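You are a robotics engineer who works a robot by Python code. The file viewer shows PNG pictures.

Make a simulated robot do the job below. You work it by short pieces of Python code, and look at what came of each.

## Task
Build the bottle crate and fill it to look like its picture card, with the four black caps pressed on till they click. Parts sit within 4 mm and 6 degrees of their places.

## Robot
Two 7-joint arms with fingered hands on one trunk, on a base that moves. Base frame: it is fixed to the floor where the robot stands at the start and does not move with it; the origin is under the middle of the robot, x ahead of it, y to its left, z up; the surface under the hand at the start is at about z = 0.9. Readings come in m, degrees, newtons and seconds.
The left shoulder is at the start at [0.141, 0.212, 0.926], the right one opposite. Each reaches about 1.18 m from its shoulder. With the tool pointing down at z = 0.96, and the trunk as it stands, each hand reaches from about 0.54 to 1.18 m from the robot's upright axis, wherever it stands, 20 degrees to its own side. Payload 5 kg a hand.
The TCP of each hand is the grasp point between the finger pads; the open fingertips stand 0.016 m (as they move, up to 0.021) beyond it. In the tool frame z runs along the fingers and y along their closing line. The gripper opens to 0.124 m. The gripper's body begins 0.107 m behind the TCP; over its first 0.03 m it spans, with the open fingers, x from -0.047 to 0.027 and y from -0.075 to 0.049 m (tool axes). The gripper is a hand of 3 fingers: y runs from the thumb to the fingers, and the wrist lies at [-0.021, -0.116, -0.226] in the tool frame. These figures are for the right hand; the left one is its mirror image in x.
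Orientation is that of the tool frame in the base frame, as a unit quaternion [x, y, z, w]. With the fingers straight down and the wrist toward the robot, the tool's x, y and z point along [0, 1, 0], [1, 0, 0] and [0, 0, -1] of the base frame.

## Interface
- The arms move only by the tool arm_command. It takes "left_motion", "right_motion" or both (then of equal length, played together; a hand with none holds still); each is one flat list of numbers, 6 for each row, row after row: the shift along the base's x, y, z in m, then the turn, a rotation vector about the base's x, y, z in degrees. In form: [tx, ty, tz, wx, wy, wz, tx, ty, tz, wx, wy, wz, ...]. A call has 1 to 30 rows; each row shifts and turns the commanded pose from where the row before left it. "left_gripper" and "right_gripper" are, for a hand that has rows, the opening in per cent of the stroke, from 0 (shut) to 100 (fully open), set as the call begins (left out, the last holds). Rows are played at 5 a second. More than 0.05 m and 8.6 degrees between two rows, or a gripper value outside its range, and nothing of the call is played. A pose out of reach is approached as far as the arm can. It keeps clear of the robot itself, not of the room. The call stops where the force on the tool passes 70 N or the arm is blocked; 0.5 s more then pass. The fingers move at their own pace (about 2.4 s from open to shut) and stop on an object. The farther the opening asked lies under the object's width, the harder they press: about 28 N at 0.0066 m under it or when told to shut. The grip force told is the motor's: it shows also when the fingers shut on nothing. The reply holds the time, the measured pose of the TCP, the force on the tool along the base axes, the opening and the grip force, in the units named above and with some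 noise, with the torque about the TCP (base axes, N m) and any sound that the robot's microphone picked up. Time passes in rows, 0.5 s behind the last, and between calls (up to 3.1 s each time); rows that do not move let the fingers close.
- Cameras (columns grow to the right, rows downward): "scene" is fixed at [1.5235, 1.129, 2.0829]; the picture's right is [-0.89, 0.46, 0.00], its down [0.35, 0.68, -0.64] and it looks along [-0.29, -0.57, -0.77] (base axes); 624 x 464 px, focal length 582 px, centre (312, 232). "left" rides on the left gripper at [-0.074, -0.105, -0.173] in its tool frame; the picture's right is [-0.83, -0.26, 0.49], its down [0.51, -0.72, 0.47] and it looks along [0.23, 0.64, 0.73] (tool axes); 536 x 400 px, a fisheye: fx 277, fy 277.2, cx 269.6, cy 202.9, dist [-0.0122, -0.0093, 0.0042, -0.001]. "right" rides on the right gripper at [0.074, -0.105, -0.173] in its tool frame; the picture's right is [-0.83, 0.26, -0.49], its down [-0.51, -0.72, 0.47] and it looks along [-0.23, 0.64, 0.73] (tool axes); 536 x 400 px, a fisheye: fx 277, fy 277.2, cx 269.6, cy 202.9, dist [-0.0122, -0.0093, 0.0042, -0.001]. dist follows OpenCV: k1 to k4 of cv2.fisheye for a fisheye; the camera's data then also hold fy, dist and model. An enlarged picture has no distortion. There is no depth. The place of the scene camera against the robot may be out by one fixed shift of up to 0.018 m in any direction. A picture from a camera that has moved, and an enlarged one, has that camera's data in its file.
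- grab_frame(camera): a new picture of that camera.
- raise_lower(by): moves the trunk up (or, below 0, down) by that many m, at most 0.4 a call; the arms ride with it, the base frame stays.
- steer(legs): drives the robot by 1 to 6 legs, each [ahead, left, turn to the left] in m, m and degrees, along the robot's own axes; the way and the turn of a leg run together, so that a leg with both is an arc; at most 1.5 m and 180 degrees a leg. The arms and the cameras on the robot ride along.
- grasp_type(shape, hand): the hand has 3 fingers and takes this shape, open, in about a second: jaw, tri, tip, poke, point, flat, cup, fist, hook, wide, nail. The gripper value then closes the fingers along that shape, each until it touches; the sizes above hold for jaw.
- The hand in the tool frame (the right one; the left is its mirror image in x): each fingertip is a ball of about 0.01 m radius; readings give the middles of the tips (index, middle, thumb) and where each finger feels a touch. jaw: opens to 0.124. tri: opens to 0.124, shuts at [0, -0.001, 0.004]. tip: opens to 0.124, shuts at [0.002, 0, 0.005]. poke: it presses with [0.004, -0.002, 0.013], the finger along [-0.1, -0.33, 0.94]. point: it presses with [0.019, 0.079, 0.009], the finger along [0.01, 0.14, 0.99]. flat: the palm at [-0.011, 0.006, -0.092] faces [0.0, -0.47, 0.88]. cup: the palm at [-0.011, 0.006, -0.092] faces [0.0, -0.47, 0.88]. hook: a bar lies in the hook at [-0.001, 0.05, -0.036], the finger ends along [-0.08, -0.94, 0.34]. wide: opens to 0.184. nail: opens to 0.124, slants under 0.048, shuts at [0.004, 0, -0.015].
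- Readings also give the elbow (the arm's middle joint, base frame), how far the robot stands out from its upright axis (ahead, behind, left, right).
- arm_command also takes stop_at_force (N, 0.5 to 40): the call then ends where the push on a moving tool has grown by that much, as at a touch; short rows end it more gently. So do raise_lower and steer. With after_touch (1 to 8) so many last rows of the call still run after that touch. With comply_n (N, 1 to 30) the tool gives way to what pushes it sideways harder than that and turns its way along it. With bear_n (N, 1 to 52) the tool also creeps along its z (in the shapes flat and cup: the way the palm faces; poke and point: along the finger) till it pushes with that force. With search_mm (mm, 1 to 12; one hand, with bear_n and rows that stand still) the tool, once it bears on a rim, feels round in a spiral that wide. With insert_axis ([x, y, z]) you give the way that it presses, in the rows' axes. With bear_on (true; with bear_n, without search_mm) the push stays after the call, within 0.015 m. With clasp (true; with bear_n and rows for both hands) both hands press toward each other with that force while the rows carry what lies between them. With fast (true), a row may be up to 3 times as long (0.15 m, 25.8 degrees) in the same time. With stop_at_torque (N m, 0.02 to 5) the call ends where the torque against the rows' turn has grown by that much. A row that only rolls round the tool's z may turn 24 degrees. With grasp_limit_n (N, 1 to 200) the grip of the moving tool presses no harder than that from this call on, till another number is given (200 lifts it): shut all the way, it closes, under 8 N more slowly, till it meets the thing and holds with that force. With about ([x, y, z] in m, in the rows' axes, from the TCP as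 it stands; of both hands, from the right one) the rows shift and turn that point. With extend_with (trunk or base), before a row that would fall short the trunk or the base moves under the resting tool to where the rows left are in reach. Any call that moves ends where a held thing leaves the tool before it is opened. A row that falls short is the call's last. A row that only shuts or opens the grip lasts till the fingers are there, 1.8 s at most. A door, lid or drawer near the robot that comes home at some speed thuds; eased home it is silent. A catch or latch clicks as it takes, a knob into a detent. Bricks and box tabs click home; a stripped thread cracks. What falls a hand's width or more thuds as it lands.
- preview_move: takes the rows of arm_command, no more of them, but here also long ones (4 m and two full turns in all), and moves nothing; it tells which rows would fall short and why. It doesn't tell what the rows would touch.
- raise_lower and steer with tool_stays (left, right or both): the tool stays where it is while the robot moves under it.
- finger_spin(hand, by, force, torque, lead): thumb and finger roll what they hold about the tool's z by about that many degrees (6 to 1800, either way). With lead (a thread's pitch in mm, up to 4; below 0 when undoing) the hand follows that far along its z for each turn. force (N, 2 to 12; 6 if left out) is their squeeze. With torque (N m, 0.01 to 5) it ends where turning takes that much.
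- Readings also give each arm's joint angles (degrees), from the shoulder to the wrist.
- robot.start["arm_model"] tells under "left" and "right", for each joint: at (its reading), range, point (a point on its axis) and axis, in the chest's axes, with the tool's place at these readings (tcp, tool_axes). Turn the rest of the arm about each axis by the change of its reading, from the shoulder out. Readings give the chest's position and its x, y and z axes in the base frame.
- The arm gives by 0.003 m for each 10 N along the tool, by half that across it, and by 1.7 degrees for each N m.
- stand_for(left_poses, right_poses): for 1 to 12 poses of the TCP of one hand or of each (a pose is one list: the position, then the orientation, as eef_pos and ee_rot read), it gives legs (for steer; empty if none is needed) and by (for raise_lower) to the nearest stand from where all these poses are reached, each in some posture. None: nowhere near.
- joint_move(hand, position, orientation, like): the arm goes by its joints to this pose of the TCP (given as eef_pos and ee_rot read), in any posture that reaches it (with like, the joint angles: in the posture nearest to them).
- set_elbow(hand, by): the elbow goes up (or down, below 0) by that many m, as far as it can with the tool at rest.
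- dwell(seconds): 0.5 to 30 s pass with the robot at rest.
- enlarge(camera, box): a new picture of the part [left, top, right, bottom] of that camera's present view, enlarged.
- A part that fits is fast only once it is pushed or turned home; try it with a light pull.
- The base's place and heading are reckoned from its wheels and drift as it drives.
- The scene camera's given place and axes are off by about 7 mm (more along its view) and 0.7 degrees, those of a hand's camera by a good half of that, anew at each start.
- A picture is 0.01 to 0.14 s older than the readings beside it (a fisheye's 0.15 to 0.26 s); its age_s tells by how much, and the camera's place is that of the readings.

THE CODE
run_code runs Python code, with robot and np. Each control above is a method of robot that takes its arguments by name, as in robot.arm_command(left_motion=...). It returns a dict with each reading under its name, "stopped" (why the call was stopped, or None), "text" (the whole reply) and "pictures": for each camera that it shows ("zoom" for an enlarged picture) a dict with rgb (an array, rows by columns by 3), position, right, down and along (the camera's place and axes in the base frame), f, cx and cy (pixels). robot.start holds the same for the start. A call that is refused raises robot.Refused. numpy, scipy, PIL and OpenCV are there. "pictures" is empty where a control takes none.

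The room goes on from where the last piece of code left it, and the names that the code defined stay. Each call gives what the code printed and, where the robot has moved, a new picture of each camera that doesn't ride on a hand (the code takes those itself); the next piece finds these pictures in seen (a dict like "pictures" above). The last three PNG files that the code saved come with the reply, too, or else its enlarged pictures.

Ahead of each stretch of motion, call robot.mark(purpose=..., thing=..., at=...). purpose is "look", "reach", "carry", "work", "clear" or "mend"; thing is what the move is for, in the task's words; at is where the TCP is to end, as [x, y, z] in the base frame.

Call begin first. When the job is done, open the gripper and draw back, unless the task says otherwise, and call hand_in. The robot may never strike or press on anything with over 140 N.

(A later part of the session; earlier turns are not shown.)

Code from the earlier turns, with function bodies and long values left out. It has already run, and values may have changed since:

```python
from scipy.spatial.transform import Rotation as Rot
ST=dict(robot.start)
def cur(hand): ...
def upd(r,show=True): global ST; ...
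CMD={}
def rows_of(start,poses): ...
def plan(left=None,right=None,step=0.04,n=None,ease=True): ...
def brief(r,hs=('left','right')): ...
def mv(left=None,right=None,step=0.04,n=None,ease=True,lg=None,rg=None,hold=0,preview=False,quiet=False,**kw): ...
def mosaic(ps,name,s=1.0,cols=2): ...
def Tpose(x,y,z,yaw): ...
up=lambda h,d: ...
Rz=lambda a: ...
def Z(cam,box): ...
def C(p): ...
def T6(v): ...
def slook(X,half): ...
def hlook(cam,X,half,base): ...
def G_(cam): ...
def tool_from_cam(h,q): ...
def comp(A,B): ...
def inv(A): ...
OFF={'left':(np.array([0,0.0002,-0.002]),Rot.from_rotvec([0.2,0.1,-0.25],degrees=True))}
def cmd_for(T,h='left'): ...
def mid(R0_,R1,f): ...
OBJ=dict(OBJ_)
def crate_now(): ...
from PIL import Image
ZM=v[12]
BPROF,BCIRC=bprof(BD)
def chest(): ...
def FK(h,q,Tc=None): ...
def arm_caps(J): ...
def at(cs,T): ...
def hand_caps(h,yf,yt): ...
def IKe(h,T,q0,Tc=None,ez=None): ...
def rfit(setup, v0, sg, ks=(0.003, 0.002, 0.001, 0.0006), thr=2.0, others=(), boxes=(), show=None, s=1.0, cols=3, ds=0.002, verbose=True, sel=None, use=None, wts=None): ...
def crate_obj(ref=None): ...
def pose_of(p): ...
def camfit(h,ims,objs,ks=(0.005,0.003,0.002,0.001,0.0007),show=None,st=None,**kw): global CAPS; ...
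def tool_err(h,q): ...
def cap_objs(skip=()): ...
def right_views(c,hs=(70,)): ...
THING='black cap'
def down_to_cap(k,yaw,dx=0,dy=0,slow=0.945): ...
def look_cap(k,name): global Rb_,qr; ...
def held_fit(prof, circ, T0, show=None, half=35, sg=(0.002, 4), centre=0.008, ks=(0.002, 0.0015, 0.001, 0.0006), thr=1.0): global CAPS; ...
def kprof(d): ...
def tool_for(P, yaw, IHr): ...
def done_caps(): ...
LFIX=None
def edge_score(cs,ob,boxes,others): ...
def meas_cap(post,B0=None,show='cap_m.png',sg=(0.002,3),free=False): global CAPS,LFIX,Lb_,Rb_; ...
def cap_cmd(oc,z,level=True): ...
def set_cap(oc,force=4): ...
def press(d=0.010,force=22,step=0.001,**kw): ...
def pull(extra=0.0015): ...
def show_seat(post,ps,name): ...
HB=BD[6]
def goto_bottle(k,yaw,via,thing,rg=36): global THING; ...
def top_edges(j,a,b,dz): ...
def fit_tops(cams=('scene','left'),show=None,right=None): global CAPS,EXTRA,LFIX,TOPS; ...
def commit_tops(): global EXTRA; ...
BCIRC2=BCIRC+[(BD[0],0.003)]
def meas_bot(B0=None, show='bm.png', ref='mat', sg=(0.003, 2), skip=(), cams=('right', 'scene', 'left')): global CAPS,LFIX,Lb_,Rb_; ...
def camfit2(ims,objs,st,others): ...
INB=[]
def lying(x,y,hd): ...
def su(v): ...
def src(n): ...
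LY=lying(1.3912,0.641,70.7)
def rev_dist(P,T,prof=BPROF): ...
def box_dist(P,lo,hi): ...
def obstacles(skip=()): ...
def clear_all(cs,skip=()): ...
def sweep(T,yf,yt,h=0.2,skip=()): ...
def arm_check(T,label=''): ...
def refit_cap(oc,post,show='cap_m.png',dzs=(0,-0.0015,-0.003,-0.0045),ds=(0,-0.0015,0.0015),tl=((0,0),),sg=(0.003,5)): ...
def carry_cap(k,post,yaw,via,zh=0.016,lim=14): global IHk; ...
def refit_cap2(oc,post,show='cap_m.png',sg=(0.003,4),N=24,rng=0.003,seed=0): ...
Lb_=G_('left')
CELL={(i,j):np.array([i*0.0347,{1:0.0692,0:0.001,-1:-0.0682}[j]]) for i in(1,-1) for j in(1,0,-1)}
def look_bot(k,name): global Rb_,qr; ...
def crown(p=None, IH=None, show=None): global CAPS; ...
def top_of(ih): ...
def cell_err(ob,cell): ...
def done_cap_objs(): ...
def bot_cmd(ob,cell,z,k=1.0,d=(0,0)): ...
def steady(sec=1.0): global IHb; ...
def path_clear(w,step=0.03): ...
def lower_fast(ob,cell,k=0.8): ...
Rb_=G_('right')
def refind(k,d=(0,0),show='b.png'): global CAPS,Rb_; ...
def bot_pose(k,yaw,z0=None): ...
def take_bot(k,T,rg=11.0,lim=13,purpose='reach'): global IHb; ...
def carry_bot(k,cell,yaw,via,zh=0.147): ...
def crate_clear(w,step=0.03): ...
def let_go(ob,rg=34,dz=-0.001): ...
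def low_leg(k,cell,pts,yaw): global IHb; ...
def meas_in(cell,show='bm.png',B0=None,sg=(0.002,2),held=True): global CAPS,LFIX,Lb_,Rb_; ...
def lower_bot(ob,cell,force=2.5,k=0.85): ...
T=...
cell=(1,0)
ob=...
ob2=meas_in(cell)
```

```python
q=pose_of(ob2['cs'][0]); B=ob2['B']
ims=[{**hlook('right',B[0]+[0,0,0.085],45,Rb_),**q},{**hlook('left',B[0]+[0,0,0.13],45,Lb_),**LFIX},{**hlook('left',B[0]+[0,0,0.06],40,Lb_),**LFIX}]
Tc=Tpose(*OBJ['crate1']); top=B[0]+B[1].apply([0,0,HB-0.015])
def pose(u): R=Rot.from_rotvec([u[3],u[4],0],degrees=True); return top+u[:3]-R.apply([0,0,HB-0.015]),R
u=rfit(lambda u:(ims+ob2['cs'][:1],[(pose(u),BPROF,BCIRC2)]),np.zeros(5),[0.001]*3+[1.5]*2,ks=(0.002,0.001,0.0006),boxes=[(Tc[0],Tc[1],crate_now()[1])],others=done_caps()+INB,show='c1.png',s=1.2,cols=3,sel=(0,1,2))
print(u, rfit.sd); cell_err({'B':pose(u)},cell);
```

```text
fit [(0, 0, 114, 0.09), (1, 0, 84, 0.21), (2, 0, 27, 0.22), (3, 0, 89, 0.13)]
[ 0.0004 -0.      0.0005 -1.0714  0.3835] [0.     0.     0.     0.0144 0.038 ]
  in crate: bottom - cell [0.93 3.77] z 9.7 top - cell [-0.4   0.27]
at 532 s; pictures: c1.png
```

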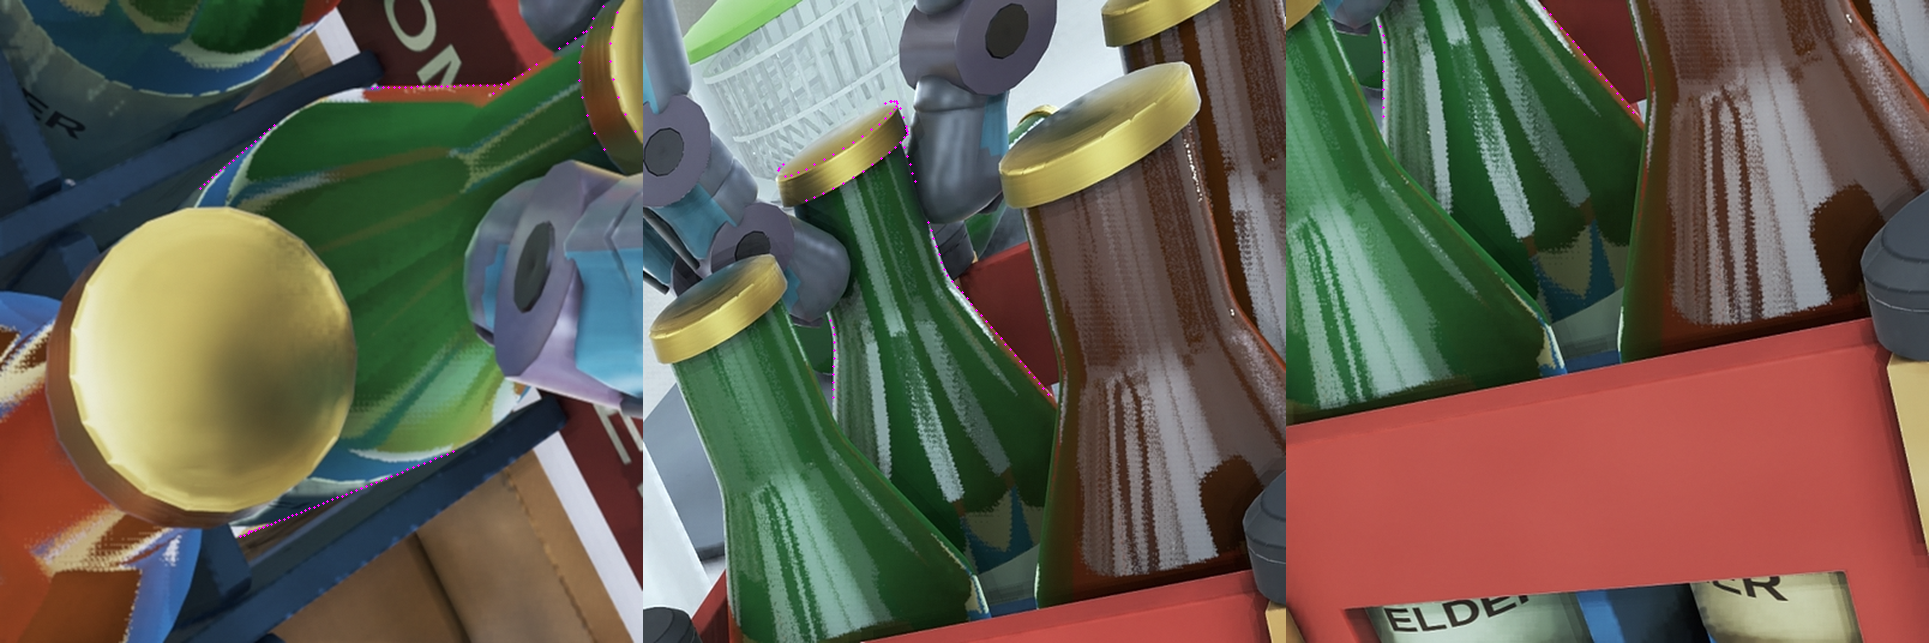

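```python
ob2['cmd']=CMD['right']; IHb=ob2['ih']
p1=bot_cmd(ob2,cell,0.0125,1.0,d=(0,0.0)); robot.mark(purpose='carry',thing=THING,at=list(map(float,p1[0]-[0,0,0.003])))
r=mv(right=[(CMD['right'][0]+[0,0,0.003],CMD['right'][1]),p1],n=3,ease=False,hold=1)
ob3=meas_in(cell)
```

```text
t=533.7 stopped=None
 right p=[1.6088, 0.2869, 1.0877] F=[0.3, 0.3, -5.1] T=[-0.02, 0.02, -0.02] w=0.0192 g=13.0 q=[108.4, 30.0, -107.7, 120.5, 55.1, -54.9, 65.0] elb=[1.7269, 0.8006, 1.4313]
  * right_touch: [[0.0046, 0.0122, 0.0046], [-0.0111, 0.012, 0.0049], [-0.0013, -0.0119, 0.0049]]
  * right joints allow a turn about the tool's z of: [120.0, -220.0]
  left cam [-0.4 -0.3 -0.1] [ 0.02 -0.03  0.03]
  right tool [1.6105 0.2883 1.0865] - reading [ 1.7  1.4 -1.2] [ 0.03 -0.24 -0.56] - cmd [ 2.5  1.2 -0.2] [-0.04  0.01 -0.62]
  fit [(0, 0, 86, 0.11), (1, 0, 128, 0.19), (2, 0, 86, 0.22), (3, 0, 86, 0.2)]
  lean [0.35 0.34] in tool [  0.9   3.3 171.5] top [ -2.6   1.9 -16.7]
  in crate: bottom - cell [ 1.12 -0.26] z 12.6 top - cell [-0.07 -1.37]
at 534 s; pictures: scene
```

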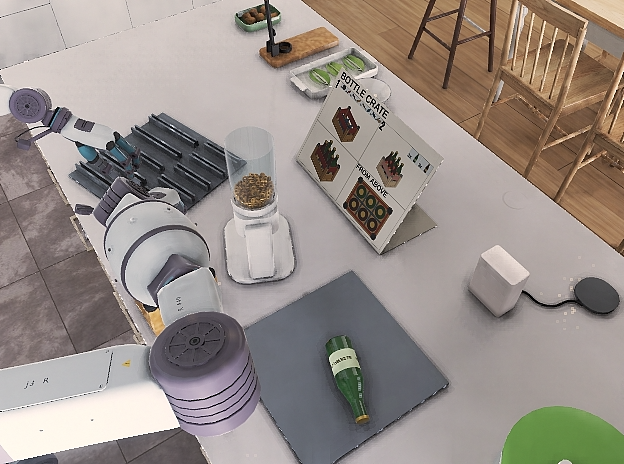

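```python
robot.mark(purpose='carry',thing=THING,at=list(map(float,CMD['right'][0]-[0,0,0.005])))
r=mv(right=up('right',[0.0004,0,-0.0052]),n=2,ease=False)
ob3['B']=(ob3['B'][0]+[0.0004,0,-0.0035],ob3['B'][1])
r=let_go(ob3,rg=32,dz=-0.0003)
CAPS=[]; ps=[C(slook(LY[0]+LY[1].apply([0,0,0.09]),55))]
v=rfit(lambda v:(ps,[(lying(1.3912+v[0],0.641+v[1],70.7+v[2]),BPROF,BCIRC2)]),np.zeros(3),[0.005,0.005,2],ks=(0.005,0.003,0.0015,0.0008),show='ly.png',s=1.4,cols=1); print(v)
print(ST['chest'] if 'chest' in ST else [k for k in ST if 'chest' in k]); print(chest())
```

```text
t=534.6 stopped=None
 right p=[1.6086, 0.2876, 1.0831] F=[0.7, -0.6, -3.2] T=[0.0, 0.03, 0.02] w=0.0194 g=13.2 q=[108.0, 29.9, -107.8, 120.5, 54.6, -54.8, 65.2] elb=[1.7265, 0.8016, 1.4284]
  * right_touch: [[0.0039, 0.0122, 0.0053], [-0.0109, 0.0115, 0.0046], [0.0, -0.012, 0.0039]]
  * right joints allow a turn about the tool's z of: [120.0, -220.0]
t=536.3 stopped=None
 right p=[1.6087, 0.2882, 1.0836] F=[0.0, -0.1, 0.7] T=[0.0, 0.02, -0.04] w=0.0407 g=0.0 q=[107.9, 29.9, -107.8, 120.5, 54.4, -54.8, 65.2] elb=[1.7241, 0.8006, 1.4246]
  * left_mean force: [-0.44, -0.12, 0.37]
  * right_mean force: [-0.11, -0.35, 0.17]
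  * right joints allow a turn about the tool's z of: [120.0, -220.0]
  fit [(0, 0, 266, 0.27)]
[0.0008 0.0016 0.0205]
['chest position', 'chest axes']
(array([2.1762, 0.3829, 1.3741]), Rotation.from_matrix(array([[-0.9872,  0.0072, -0.1594],
                            [-0.0071, -1.    , -0.0011],
                            [-0.1594,  0.    ,  0.9872]])))
at 536 s; pictures: scene, ly.png
```

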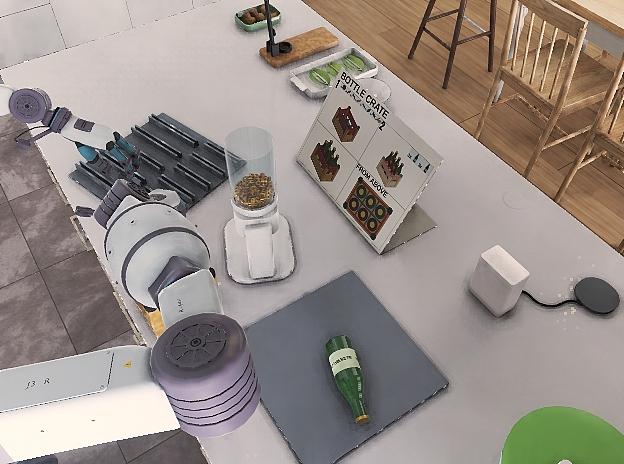

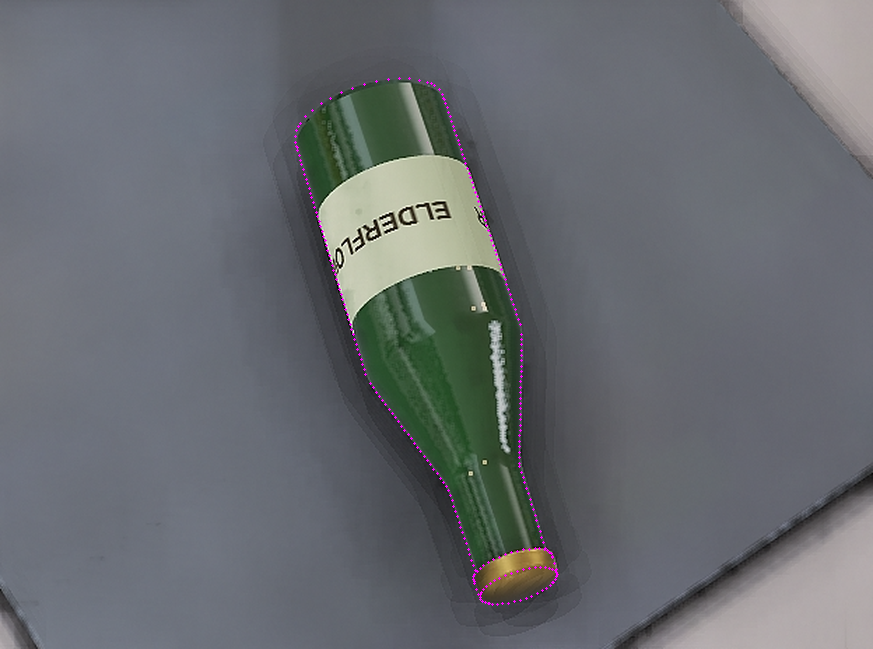

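```python
LYp=np.array([1.3912+v[0],0.641+v[1],70.7+v[2]]); LY=lying(*LYp)
def pick_pose(LY,rho=30,h=0.070,off=(-0.001,0,0.002)):
    a=LY[1].apply([0,0,1]); dn=np.array([0,0,-1.]); c,s=np.cos(np.radians(rho)),np.sin(np.radians(rho))
    z=c*dn-s*a; x=-c*a-s*dn; R=Rot.from_matrix(np.array([x,np.cross(z,x),z]).T)
    return LY[0]+a*h-R.apply(off),R
TP=pick_pose(LY); IHs=comp(inv(TP),LY); print(TP[0],TP[1].as_matrix().round(2),IHs[0].round(4))
def stand_pose(xy,psi,z=ZM,f=1.0,IH=None):
    # the bottle raised by the share f of a quarter turn, crown heading psi; xy is under the grip
    IH=IH or IHs; R=Rz(psi)*Rot.from_euler('y',90*(1-f),degrees=True); a=R.apply([0,0,1])
    P=np.r_[np.array(xy)-a[:2]*0.07,z+0.0291*np.sqrt(max(0,1-a[2]**2))]
    return comp((P,R),inv(IH))
q0=np.array(ST['right_joint angles']); qp,e=IKe('right',TP,q0,ez=1.30); J,_=FK('right',qp); print('pick',qp.round(0),e,J[3].round(2),J[5].round(3),clear_all(arm_caps(J)))
print(min(min(a[2],b[2])-r_ for a,b,r_ in at(hand_caps('right',0.052,-0.052),TP))-ZM, clear_all(at(hand_caps('right',0.052,-0.052),TP)))
for xy in((1.42,0.70),(1.46,0.66)):
  for psi in(100,115,130,145,160,180):
    T_=stand_pose(xy,psi); s='%s %d'%(xy,psi)
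    for ez in(1.2,1.32):
        q,e=IKe('right',T_,qp,ez=ez); J,_=FK('right',q); hc=at(hand_caps('right',0.04,-0.04),T_)
        s+=' | e=%.4f q %s low %.3f %s'%(e,q.round(0),min(min(a[2],b[2])-r_ for a,b,r_ in hc[-5:]+arm_caps(J)),clear_all(hc+arm_caps(J),('LY',))[0][:2])
    print(s)
```

```text
[1.4152 0.7088 0.9374] [[-0.29 -0.94 -0.17]
 [-0.82  0.33 -0.47]
 [ 0.5  -0.   -0.87]] [0.0596 0.     0.037 ]
pick [  84.   63. -100.   96.   44.  -27.   92.] 6.8024128300135135e-09 [1.92 1.   1.3 ] [1.568 0.794 1.122] [(np.float64(158.1), 'LY', 0), (np.float64(349.3), 'column', 0)]
0.008542727602217082 [(np.float64(10.4), 'LY', 6), (np.float64(267.7), 'column', 6)]
(1.42, 0.7) 100 | e=0.0000 q [ 72.  43. -86. 100.   2. -93.  32.] low 0.980 (np.float64(101.7), 'column') | e=0.0000 q [  94.   39. -116.  100.   17.  -90.   50.] low 0.980 (np.float64(101.7), 'column')
(1.42, 0.7) 115 | e=0.0000 q [ 68.  49. -83. 106.  -2. -79.  26.] low 0.980 (np.float64(159.1), 'column') | e=0.0000 q [  93.   46. -116.  106.    7.  -78.   44.] low 0.980 (np.float64(159.1), 'column')
(1.42, 0.7) 130 | e=0.0000 q [ 63.  55. -78. 110.  -4. -62.  18.] low 0.980 (np.float64(182.7), 'column') | e=0.0000 q [  93.   53. -116.  110.   -2.  -63.   39.] low 0.980 (np.float64(182.7), 'column')
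(1.42, 0.7) 145 | e=0.0000 q [ 57.  60. -71. 110.  -1. -43.   8.] low 0.980 (np.float64(195.8), 'column') | e=0.0000 q [  92.   60. -115.  110.   -9.  -45.   35.] low 0.980 (np.float64(195.8), 'column')
(1.42, 0.7) 160 | e=0.0000 q [ 50.  64. -62. 108.  12. -24. -12.] low 0.980 (np.float64(206.6), 'column') | e=0.0000 q [  90.   64. -112.  108.  -18.  -25.   34.] low 0.980 (np.float64(206.6), 'column')
(1.42, 0.7) 180 | e=0.0000 q [ 47.  65. -56. 100. -79.  16.  73.] low 0.980 (np.float64(212.0), 'column') | e=0.0000 q [  89.   67. -110.  100.   39.    6.  -31.] low 0.980 (np.float64(212.0), 'column')
(1.46, 0.66) 100 | e=0.0000 q [  73.   41.  -89.  105.    2. -100.   35.] low 0.980 (np.float64(82.1), 'in2') | e=0.0000 q [  94.   37. -117.  105.   18.  -96.   53.] low 0.980 (np.float64(82.1), 'in2')
(1.46, 0.66) 115 | e=0.0000 q [ 70.  48. -87. 112.  -3. -86.  28.] low 0.980 (np.float64(112.8), 'in2') | e=0.0000 q [  94.   44. -118.  112.    7.  -85.   47.] low 0.980 (np.float64(112.8), 'in2')
(1.46, 0.66) 130 | e=0.0000 q [ 65.  54. -83. 115.  -6. -69.  21.] low 0.980 (np.float64(146.0), 'column') | e=0.0000 q [  93.   51. -118.  115.   -2.  -71.   41.] low 0.980 (np.float64(146.0), 'column')
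(1.46, 0.66) 145 | e=0.0000 q [ 58.  60. -75. 116.  -5. -50.  12.] low 0.980 (np.float64(160.3), 'column') | e=0.0000 q [  92.   58. -117.  116.  -10.  -52.   36.] low 0.980 (np.float64(160.3), 'column')
(1.46, 0.66) 160 | e=0.0000 q [ 50.  64. -65. 115.   4. -30.  -3.] low 0.980 (np.float64(166.8), 'column') | e=0.0000 q [  90.   64. -115.  115.  -17.  -32.   33.] low 0.980 (np.float64(166.8), 'column')
(1.46, 0.66) 180 | e=0.0000 q [ 44.  66. -56. 108.  76. -14. -83.] low 0.980 (np.float64(172.7), 'column') | e=0.0000 q [  89.   68. -111.  108.  -64.   -5.   71.] low 0.980 (np.float64(172.7), 'column')
at 536 s; pictures: none, as the robot has not moved
```

```python
THING='green bottle (toppled)'
P0,R0_=CMD['right']; robot.mark(purpose='clear',thing='green bottle',at=list(map(float,P0+[0,0,0.05])))
r=mv(right=(P0+[0,0.002,0.05],R0_),n=2)
Tk=cmd_for(TP,'right'); zt=Tk[1].apply([0,0,1]); P0,R0_=CMD['right']
robot.mark(purpose='mend',thing=THING,at=list(map(float,Tk[0])))
w=[(np.array([1.595,0.35,1.155]),mid(R0_,Tk[1],0.1)),(np.array([1.54,0.55,1.14]),mid(R0_,Tk[1],0.55)),(Tk[0]-zt*0.10,mid(R0_,Tk[1],0.97)),(Tk[0]-zt*0.05,Tk[1])]
PS,n=plan(None,w,0.04); print(n,min(clear_all(at(hand_caps('right',0.052,-0.052),p_))[0] for p_ in PS['right'][1:]))
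if not r['stopped']: r=mv(right=w,step=0.04,rg=66)
def look_ly(name):
    global Rb_,CAPS
    Rb_=G_('right'); a=LY[1].apply([0,0,1]); ims=[hlook('right',LY[0]+a*0.06,95,Rb_),Z('right',[20,20,300,380])]
    q=camfit('right',ims,[(LY,BPROF,BCIRC2),crate_obj()],show=name); T=tool_err('right',q); ih=comp(inv(T),LY)
    print('  grip point in tool',((ih[0]+ih[1].apply([0,0,0.07]))*1e3).round(1),'axis',ih[1].apply([0,0,1]).round(3),'tips',ST['right_fingertips']); return T
T=look_ly('b.png')
```

```text
t=537.2 stopped=None
 right p=[1.6078, 0.2886, 1.1329] F=[1.1, -1.0, -0.4] T=[0.01, -0.02, -0.02] w=0.0407 g=0.0 q=[112.2, 30.5, -106.0, 120.9, 60.8, -55.7, 62.9] elb=[1.7295, 0.8054, 1.4558]
  * right joints allow a turn about the tool's z of: [120.0, -210.0]
16 (np.float64(23.7), 'LY', 3)
t=540.9 stopped=None
 right p=[1.4239, 0.732, 0.9836] F=[0.4, 0.5, 0.8] T=[0.0, 0.05, -0.02] w=0.078 g=0.0 q=[93.4, 66.6, -107.3, 99.2, 50.6, -27.8, 88.3] elb=[1.9344, 1.0182, 1.3354]
  * right joints allow a turn about the tool's z of: [170.0, -360.0]
  right tool [1.4226 0.7319 0.9857] - reading [-1.3 -0.1  2.1] [-0.56  0.22  0.92] - cmd [1.1 0.8 5. ] [-0.44  0.11  0.66]
  grip point in tool [-4.6 -0.3 56. ] axis [-0.862 -0.012 -0.507] tips [[0.0082, 0.0514, 0.0036], [-0.0163, 0.0513, 0.0043], [0.0001, -0.0506, 0.0029]]
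at 541 s; pictures: scene, b.png
```

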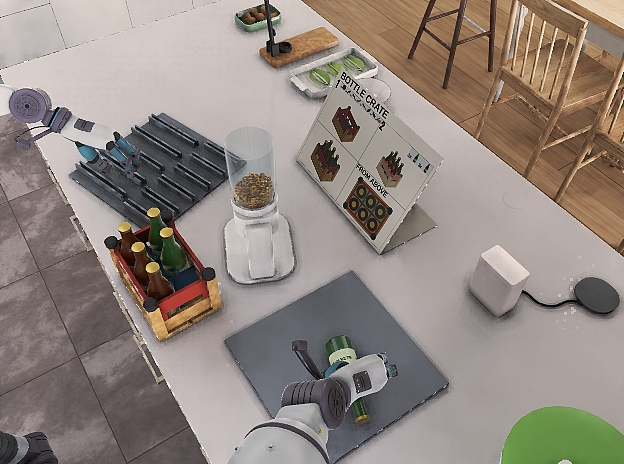

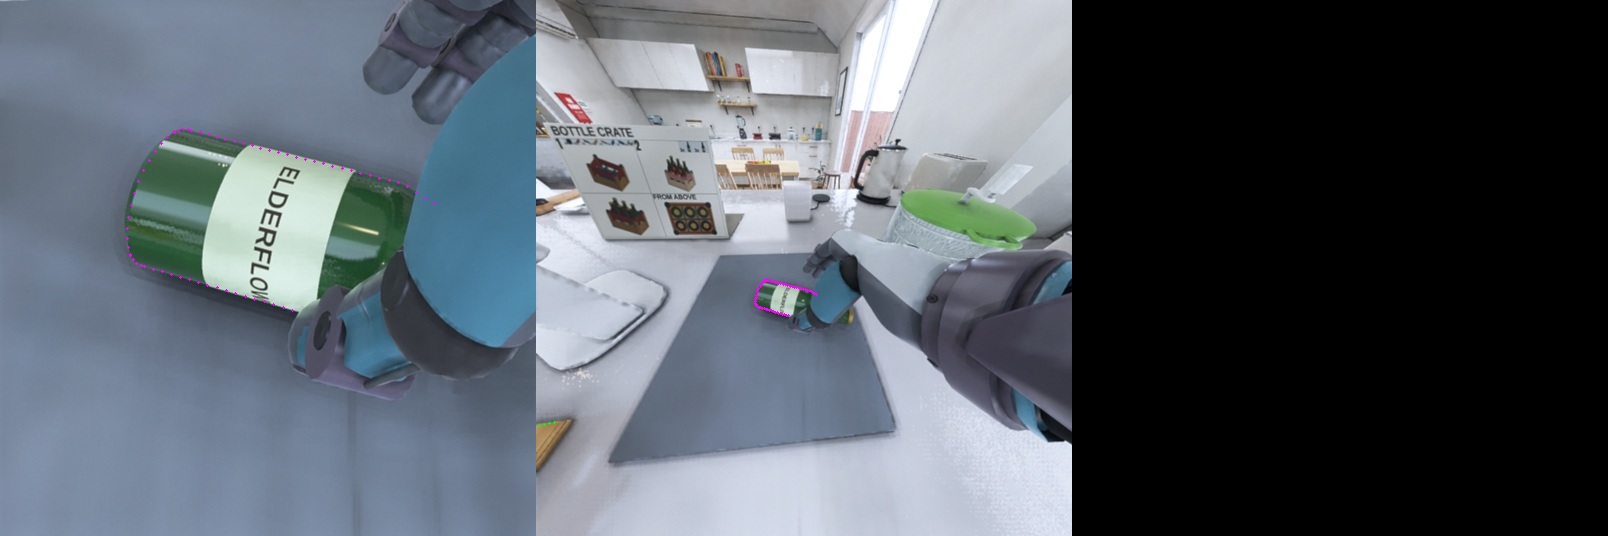

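```python
r=mv(right=(Tk[0]+[0,0,-0.002],Tk[1]),n=3)
T=look_ly('b.png'); mosaic([slook(LY[0]+LY[1].apply([0,0,0.07]),40)],'b2.png',1.3,1)
```

```text
t=541.9 stopped=None
 right p=[1.4129, 0.7078, 0.9397] F=[-0.3, 0.1, 0.6] T=[0.02, -0.03, 0.01] w=0.078 g=0.1 q=[87.4, 62.7, -104.5, 96.2, 43.4, -26.9, 94.3] elb=[1.9066, 1.0028, 1.3083]
  * right joints allow a turn about the tool's z of: [170.0, -360.0]
  right tool [1.4131 0.7071 0.9399] - reading [ 0.2 -0.7  0.2] [-0.61  0.3   0.12] - cmd [-0.1 -0.4  4.4] [-0.47  0.2  -0.05]
  grip point in tool [-4.2 -1.4  2.9] axis [-0.862  0.001 -0.508] tips [[0.0082, 0.0514, 0.0036], [-0.0163, 0.0513, 0.0043], [0.0001, -0.0506, 0.0029]]
at 542 s; pictures: scene, b.png, b2.png
```

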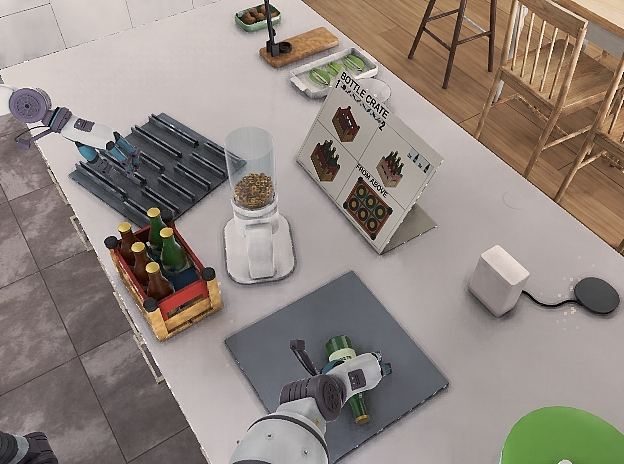

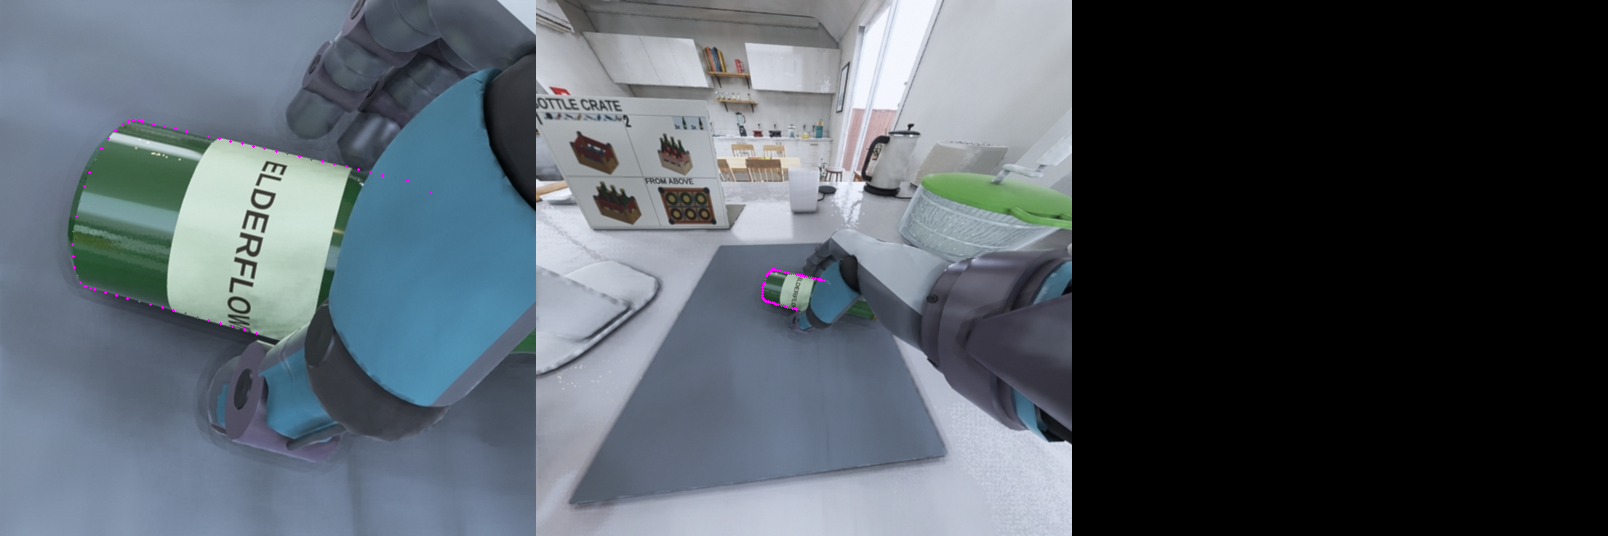

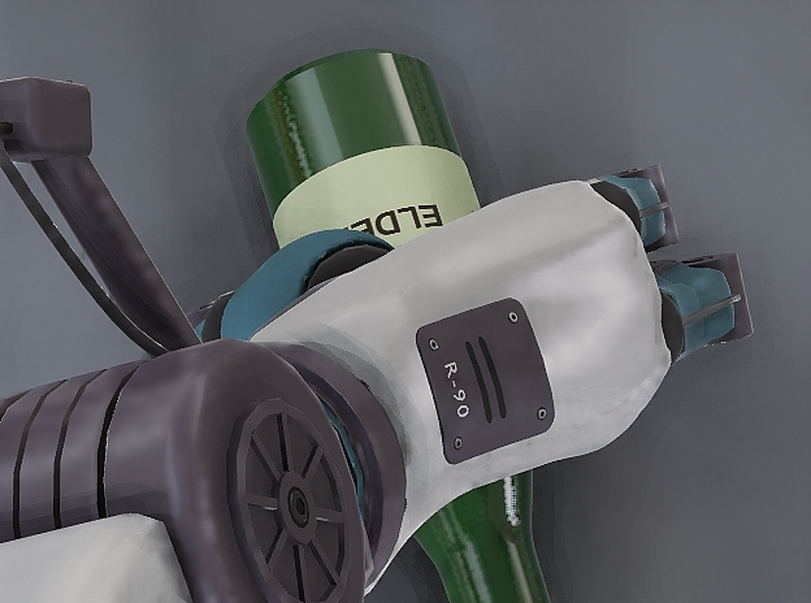

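```python
P,R=CMD['right']; Pn=P+R.apply([0,-0.001,0])+[0,0,-0.003]
robot.mark(purpose='mend',thing=THING,at=list(map(float,Pn)))
r=mv(right=(Pn,R),n=1,hold=6,rg=0,grasp_limit_n=20); print(r['right_fingertips'])
T=look_ly('b.png')
def held_ly(B0,show='c1.png',sg=(0.003,3)):
    # the held bottle from the hand and scene cameras
    global CAPS,Rb_
    Rb_=G_('right'); Tt=tool_from_cam('right',C(Rb_)); a=B0[1].apply([0,0,1]); c=B0[0]+a*0.07
    ims=[C(hlook('right',B0[0]+a*0.05,95,Rb_)),C(slook(B0[0]+a*0.09,55))]
    tp=np.array(ST['right_fingertips']); J,_=FK('right',ST['right_joint angles']); CAPS=at(hand_caps('right',tp[:2,1].mean(),tp[2,1]),Tt)[:-2]+arm_caps(J)[:3]
    e1=np.cross(a,[0.3,0.5,0.8]); e1/=np.linalg.norm(e1); e2=np.cross(a,e1)
    def pose(u): R=Rot.from_rotvec(e1*u[3]+e2*u[4],degrees=True)*B0[1]; return c+u[:3]-R.apply([0,0,0.07]),R
    def setup(u): return [{**ims[0],'position':ims[0]['position']+u[5:8]},ims[1]],[(pose(u),BPROF,BCIRC2)]
    u=rfit(setup,np.zeros(8),[sg[0]]*3+[sg[1]]*2+[0.0003]*3,ks=(0.006,0.004,0.002,0.001,0.0007),show=show,s=1.2,cols=2)
    B=pose(u); Tt=(Tt[0]+u[5:8],Tt[1]); ih=comp(inv(Tt),B); a=B[1].apply([0,0,1])
    print('  bottom',B[0].round(4),'axis',a.round(3),'grip point in tool',((ih[0]+ih[1].apply([0,0,0.07]))*1e3).round(1),'axis in tool',ih[1].apply([0,0,1]).round(3)); return {'B':B,'ih':ih,'Tt':Tt}
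if not r['stopped'] and r['right_width']>0.05:
    IHs=comp(inv(T),LY); robot.mark(purpose='mend',thing=THING,at=list(map(float,Pn+[0,0,0.012])))
    r=mv(right=(Pn+[0,0,0.012],R),n=2,hold=3); print(r['right_fingertips'],r['text'].count('torque'))
    oh=held_ly((LY[0]+[0,0,0.010],LY[1]))
```

```text
t=543.7 stopped=None
 right p=[1.414, 0.7071, 0.935] F=[-0.8, -0.4, 0.7] T=[-0.01, -0.02, 0.03] w=0.0511 g=20.2 q=[86.9, 62.7, -104.3, 96.2, 42.8, -26.9, 94.8] elb=[1.9084, 1.0019, 1.3092]
  * left_mean force: [-0.03, -0.17, -0.21]
  * right_mean force: [-0.21, -0.11, 0.04]
  * right_touch: [[0.008, 0.0292, 0.0047], [-0.0149, 0.0268, 0.004], [0.0001, -0.0276, 0.003]]
  * right joints allow a turn about the tool's z of: [170.0, -360.0]
[[0.0083, 0.0357, 0.005], [-0.0158, 0.0342, 0.0032], [0.0007, -0.0365, 0.0025]]
  right tool [1.421  0.7101 0.9414] - reading [7.  3.  6.4] [-1.18  0.3  -1.2 ] - cmd [6.9 3.  9. ] [-0.89  0.18 -1.38]
  grip point in tool [-0.2  5.   7.1] axis [-0.858  0.024 -0.513] tips [[0.0083, 0.0357, 0.005], [-0.0158, 0.0342, 0.0032], [0.0007, -0.0365, 0.0025]]
t=544.8 stopped=None
 right p=[1.4126, 0.7081, 0.9455] F=[-0.4, -0.3, -4.7] T=[0.01, 0.02, 0.03] w=0.0493 g=20.3 q=[89.0, 63.1, -105.7, 97.0, 43.9, -27.2, 94.5] elb=[1.9122, 1.0021, 1.3163]
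  * left_mean force: [0.01, 0.26, -0.15]
  * right_mean force: [0.49, -0.18, -4.7]
  * right_touch: [[0.0074, 0.0279, 0.0051], [-0.0148, 0.0277, 0.0023], [0.0007, -0.0284, 0.003]]
  * right joints allow a turn about the tool's z of: [140.0, -360.0]
[[0.0085, 0.0346, 0.0052], [-0.0161, 0.0346, 0.0048], [-0.0003, -0.0367, 0.0031]] 2
  fit [(0, 0, 86, 0.11), (1, 0, 185, 0.43)]
  bottom [1.392  0.6448 0.9472] axis [0.325 0.946 0.014] grip point in tool [-1.9 -0.1 -3. ] axis in tool [-0.859  0.01  -0.512]
at 545 s; pictures: scene, b.png, c1.png
```

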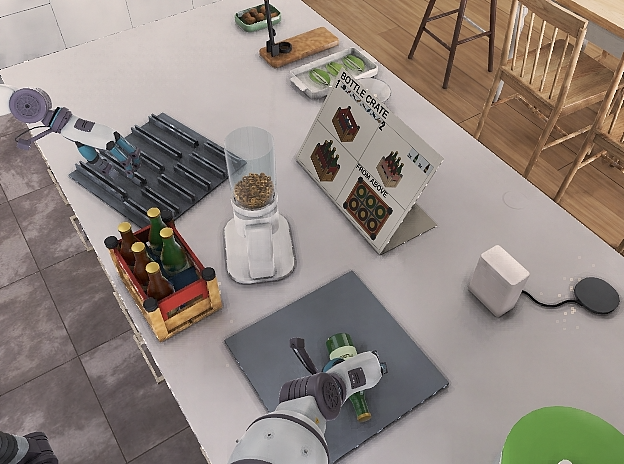

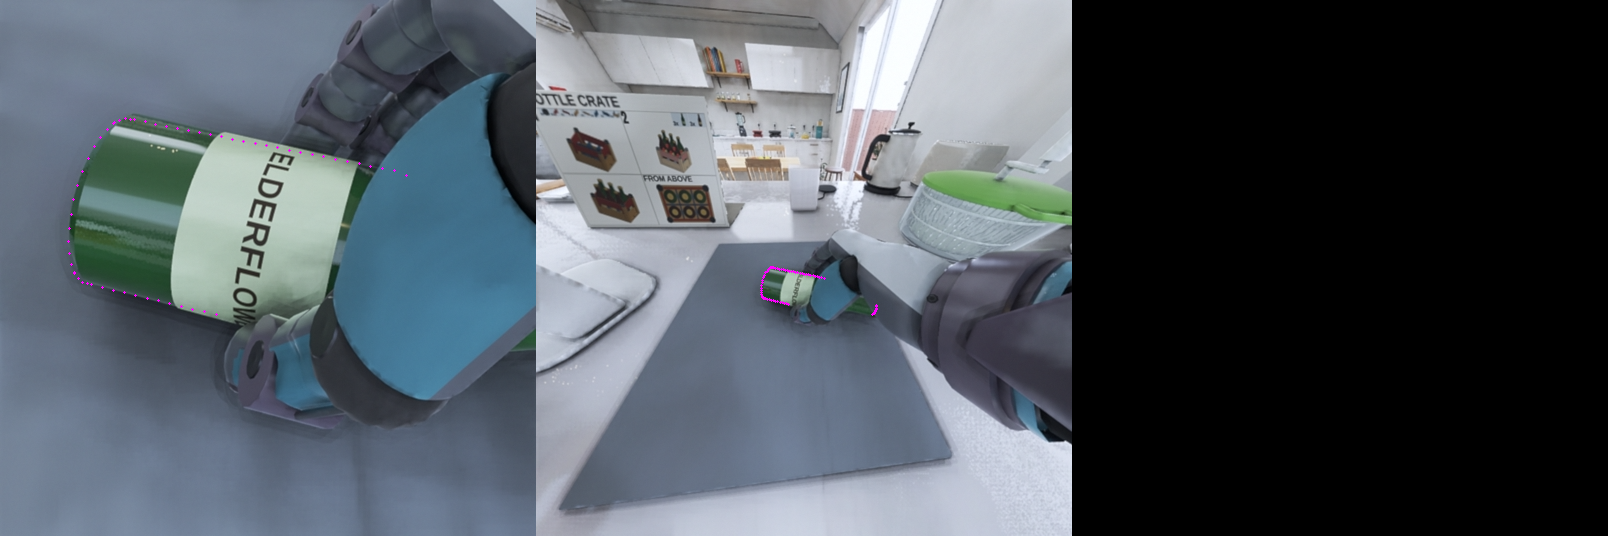

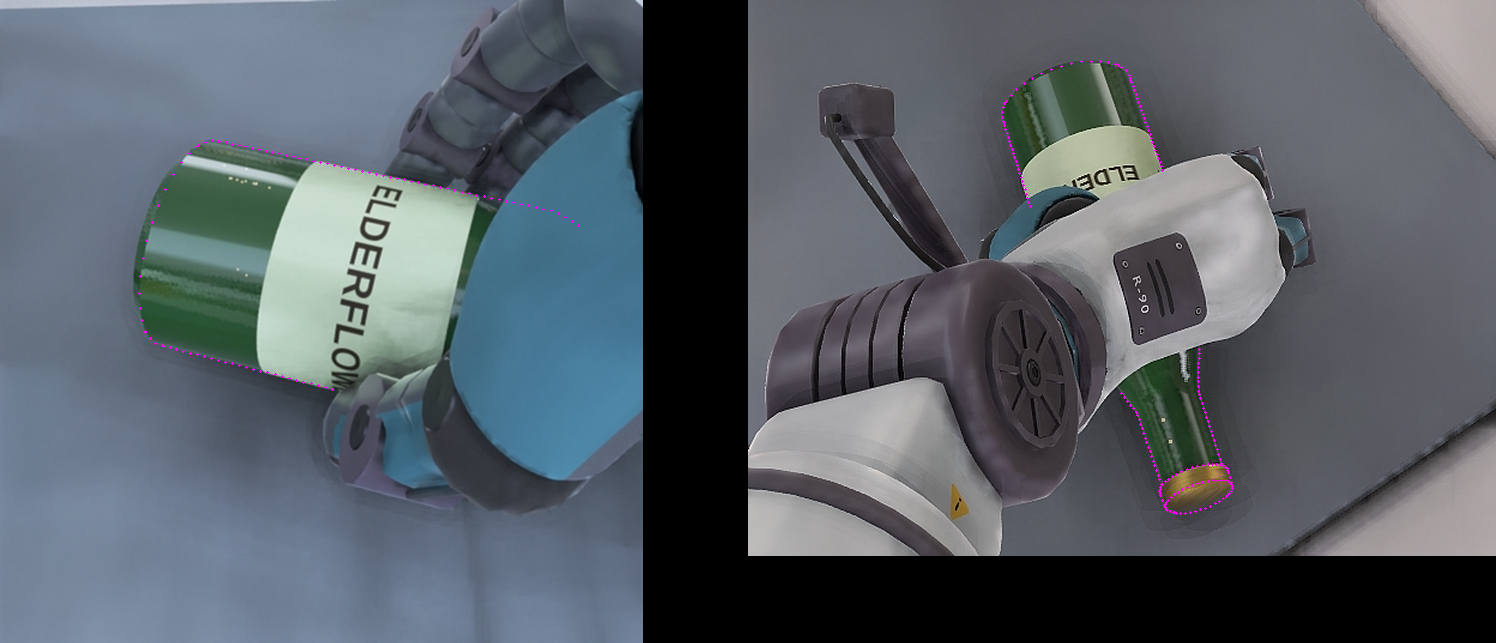

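```python
IHs=oh['ih']; LY=None; c0=(oh['B'][0]+oh['B'][1].apply([0,0,0.07]))[:2]; XY=np.array([1.45,0.67]); PSI=125
fs=(1-np.cos(np.pi*np.arange(1,21)/20))/2*0.6+0.4*np.arange(1,21)/20
d0=CMD['right'][0]-oh['Tt'][0]; ps=[]
for f in fs:
    T_=stand_pose(c0+(XY-c0)*f,LYp[2]+(PSI-LYp[2])*f,ZM+0.012+0.004*np.sin(np.pi*f),0.009+0.991*f); ps.append((T_[0]+d0*(1-f)-OFF['right'][0]*f,OFF['right'][1].inv()*T_[1]))
rows=np.array(rows_of(CMD['right'],ps)).reshape(-1,6); print(np.linalg.norm(rows[:,:3],axis=1).max(),np.linalg.norm(rows[:,3:],axis=1).round(1))
pv=robot.preview_move(right_motion=rows.ravel().tolist()); print(pv['text'])
print('lowest hand',min(min(min(a[2],b[2])-r_ for a,b,r_ in at(hand_caps('right',0.035,-0.037),p_)) for p_ in ps)-ZM)
if 'every row is in reach' in pv['text'] and np.linalg.norm(rows[:,3:],axis=1).max()<8.5:
    robot.mark(purpose='mend',thing=THING,at=list(map(float,ps[-1][0]-[0,0,0.012])))
    r=upd(robot.arm_command(right_motion=rows.ravel().tolist()),False); brief(r,('right',)); CMD['right']=cur('right') if r['stopped'] else ps[-1]
    oh=held_ly(comp(cur('right'),IHs))
```

```text
0.0060372265259336 [2.3 3.2 4.  4.7 5.3 5.8 6.3 6.6 6.9 7.  7.  6.9 6.6 6.3 5.8 5.3 4.7 4.  3.2 2.5]
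every row is in reach
right fingertips at the last pose, as now bent (base frame): [[1.418, 0.65, 0.977], [1.411, 0.661, 0.998], [1.474, 0.694, 0.984]]
lowest hand 0.018684184005483884
t=549.3 stopped=None
 right p=[1.4464, 0.6704, 0.9867] F=[-0.1, 0.6, -5.7] T=[-0.03, -0.01, -0.01] w=0.0493 g=20.2 q=[99.2, 47.9, -123.8, 113.3, 2.9, -72.9, 47.0] elb=[1.8085, 0.9277, 1.3522]
  * right_touch: [[0.0084, 0.0283, 0.0047], [-0.0138, 0.0274, 0.003], [0.0012, -0.0287, 0.0035]]
  * right joints allow a turn about the tool's z of: [210.0, -220.0]
  fit [(0, 0, 58, 0.16), (1, 0, 127, 0.41)]
  bottom [1.4459 0.6729 0.915 ] axis [-0.005 -0.03   1.   ] grip point in tool [ 0.6 -1.8  1.2] axis in tool [-0.848  0.035 -0.53 ]
at 549 s; pictures: scene, c1.png
```

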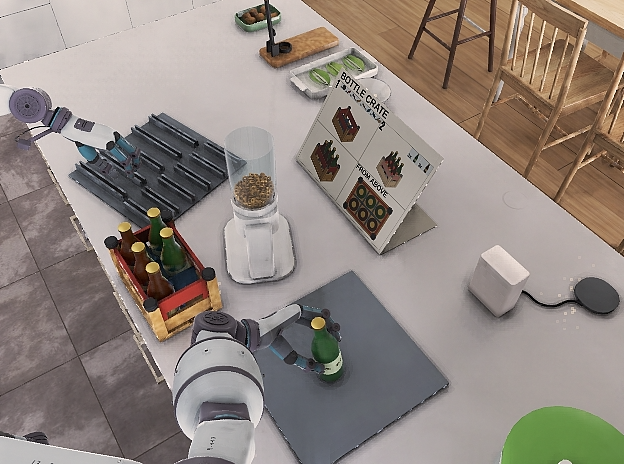

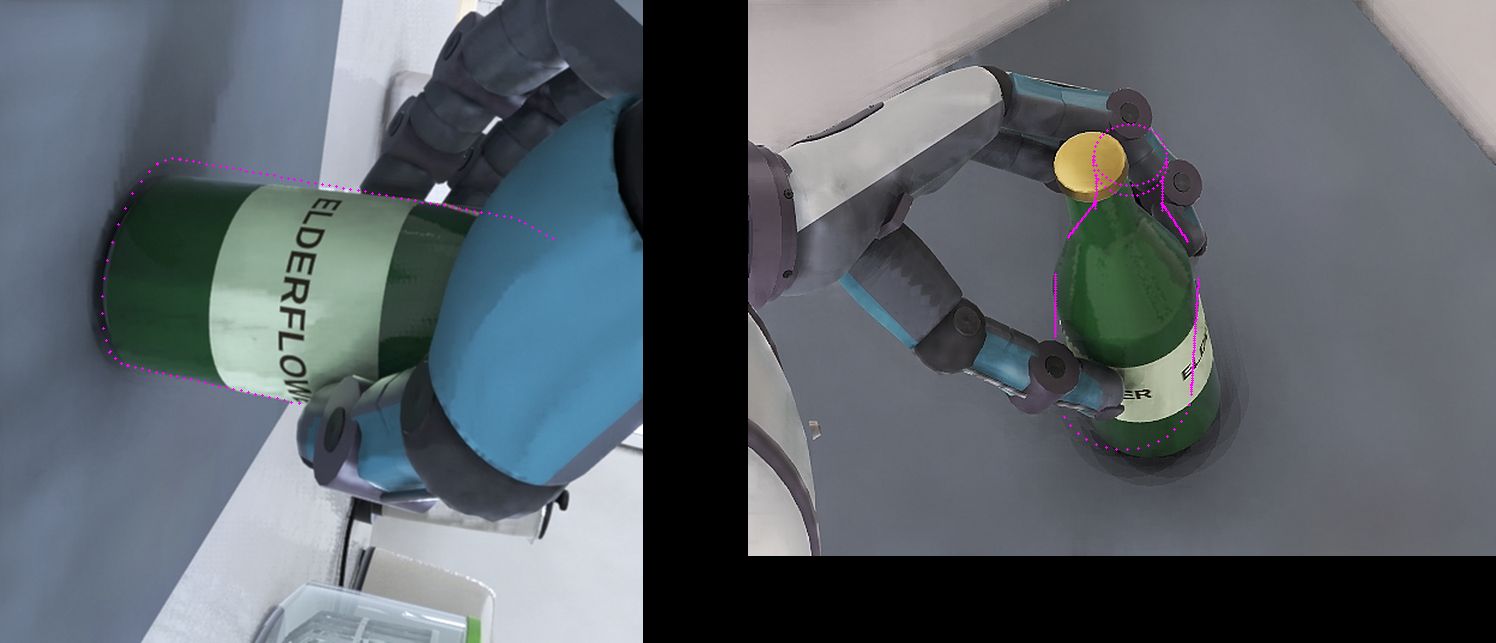

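```python
B0=comp(cur('right'),IHs); c=B0[0]+B0[1].apply([0,0,0.07]); yt=cur('right')[1].apply([0,1,0]); zt=cur('right')[1].apply([0,0,1])
for ang in(8,):
    dR=Rot.from_rotvec(np.cross([0,0,1],-zt/np.linalg.norm(zt[:2]))*ang,degrees=True); R_=dR*B0[1]
    oh=held_ly((c-R_.apply([0,0,0.07]),R_),sg=(0.003,4)); oh=held_ly(oh['B'],sg=(0.003,4))
```

```text
fit [(0, 0, 85, 0.27), (1, 0, 221, 0.14)]
  bottom [1.4355 0.6822 0.9112] axis [ 0.116 -0.127  0.985] grip point in tool [2.1 0.1 5.9] axis in tool [-0.759 -0.008 -0.651]
  fit [(0, 0, 82, 0.25), (1, 0, 223, 0.16)]
  bottom [1.4347 0.6812 0.9082] axis [ 0.115 -0.13   0.985] grip point in tool [ 5.3 -0.1  8.2] axis in tool [-0.759 -0.006 -0.652]
at 549 s; pictures: c1.png
```

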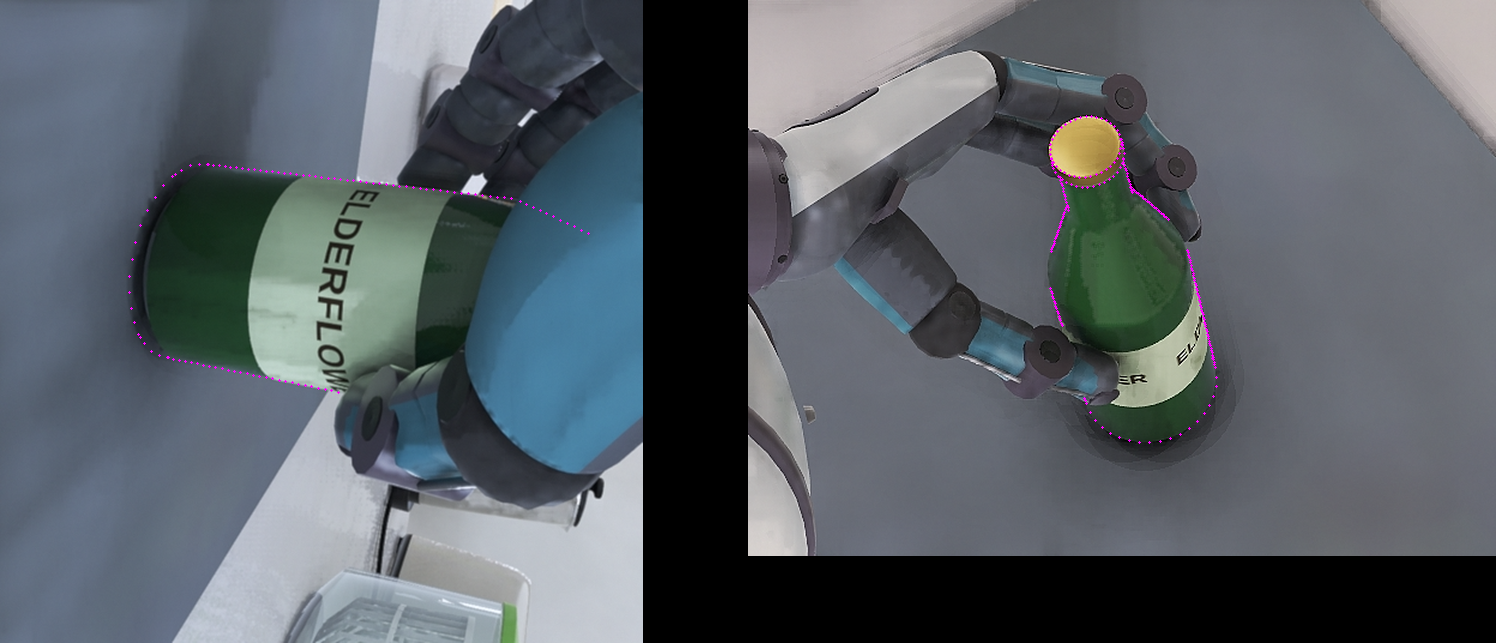

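```python
B=oh['B']; a=B[1].apply([0,0,1]); ax=np.cross(a,[0,0,1]); ang=np.degrees(np.arcsin(np.linalg.norm(ax)))+0.7; ax/=np.linalg.norm(ax); P,R=CMD['right']; piv=P
ps=[(P+[0,0,0.001],Rot.from_rotvec(ax*ang*0.5,degrees=True)*R),(P+[0,0,-0.001],Rot.from_rotvec(ax*ang,degrees=True)*R)]
ps+=[(P+[0,0,-d],ps[1][1]) for d in(0.005,0.009,0.013,0.017)]
robot.mark(purpose='mend',thing=THING,at=list(map(float,P-[0,0,0.009])))
r=upd(robot.arm_command(right_motion=rows_of(CMD['right'],ps),stop_at_force=4),False); brief(r,('right',))
CMD['right']=(np.r_[P[:2],cur('right')[0][2]],cur('right')[1]) if r['stopped'] else ps[-1]
c=B[0]+B[1].apply([0,0,0.07]); oh=held_ly((np.r_[c[:2],ZM+0.001],Rot.from_rotvec(ax*ang,degrees=True)*B[1]),sg=(0.002,3))
```

```text
t=550.7 stopped=stopped in row 5 (right hand): the force on the tool changed by as much as was asked; the commanded pose now lies on the row's line, as far along as the tool got
 right p=[1.4461, 0.6704, 0.9828] F=[0.9, 0.0, -2.3] T=[-0.03, 0.02, 0.0] w=0.0493 g=20.1 q=[100.6, 50.8, -121.1, 112.8, 12.5, -64.1, 45.3] elb=[1.8264, 0.9403, 1.3616]
  * right_touch: [[0.0081, 0.0279, 0.0046], [-0.0153, 0.0268, 0.0027], [-0.001, -0.029, 0.0033]]
  * right joints allow a turn about the tool's z of: [80.0, -220.0]
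  * stopped in row 5 (right hand): the force on the tool changed by as much as was asked; the commanded pose now lies on the row's line, as far along as the tool got
  fit [(0, 0, 83, 0.25), (1, 0, 226, 0.18)]
  bottom [1.447  0.6749 0.9093] axis [-0.021 -0.008  1.   ] grip point in tool [ 0.6 -0.5  4.9] axis in tool [-0.756  0.013 -0.654]
at 551 s; pictures: scene, c1.png
```

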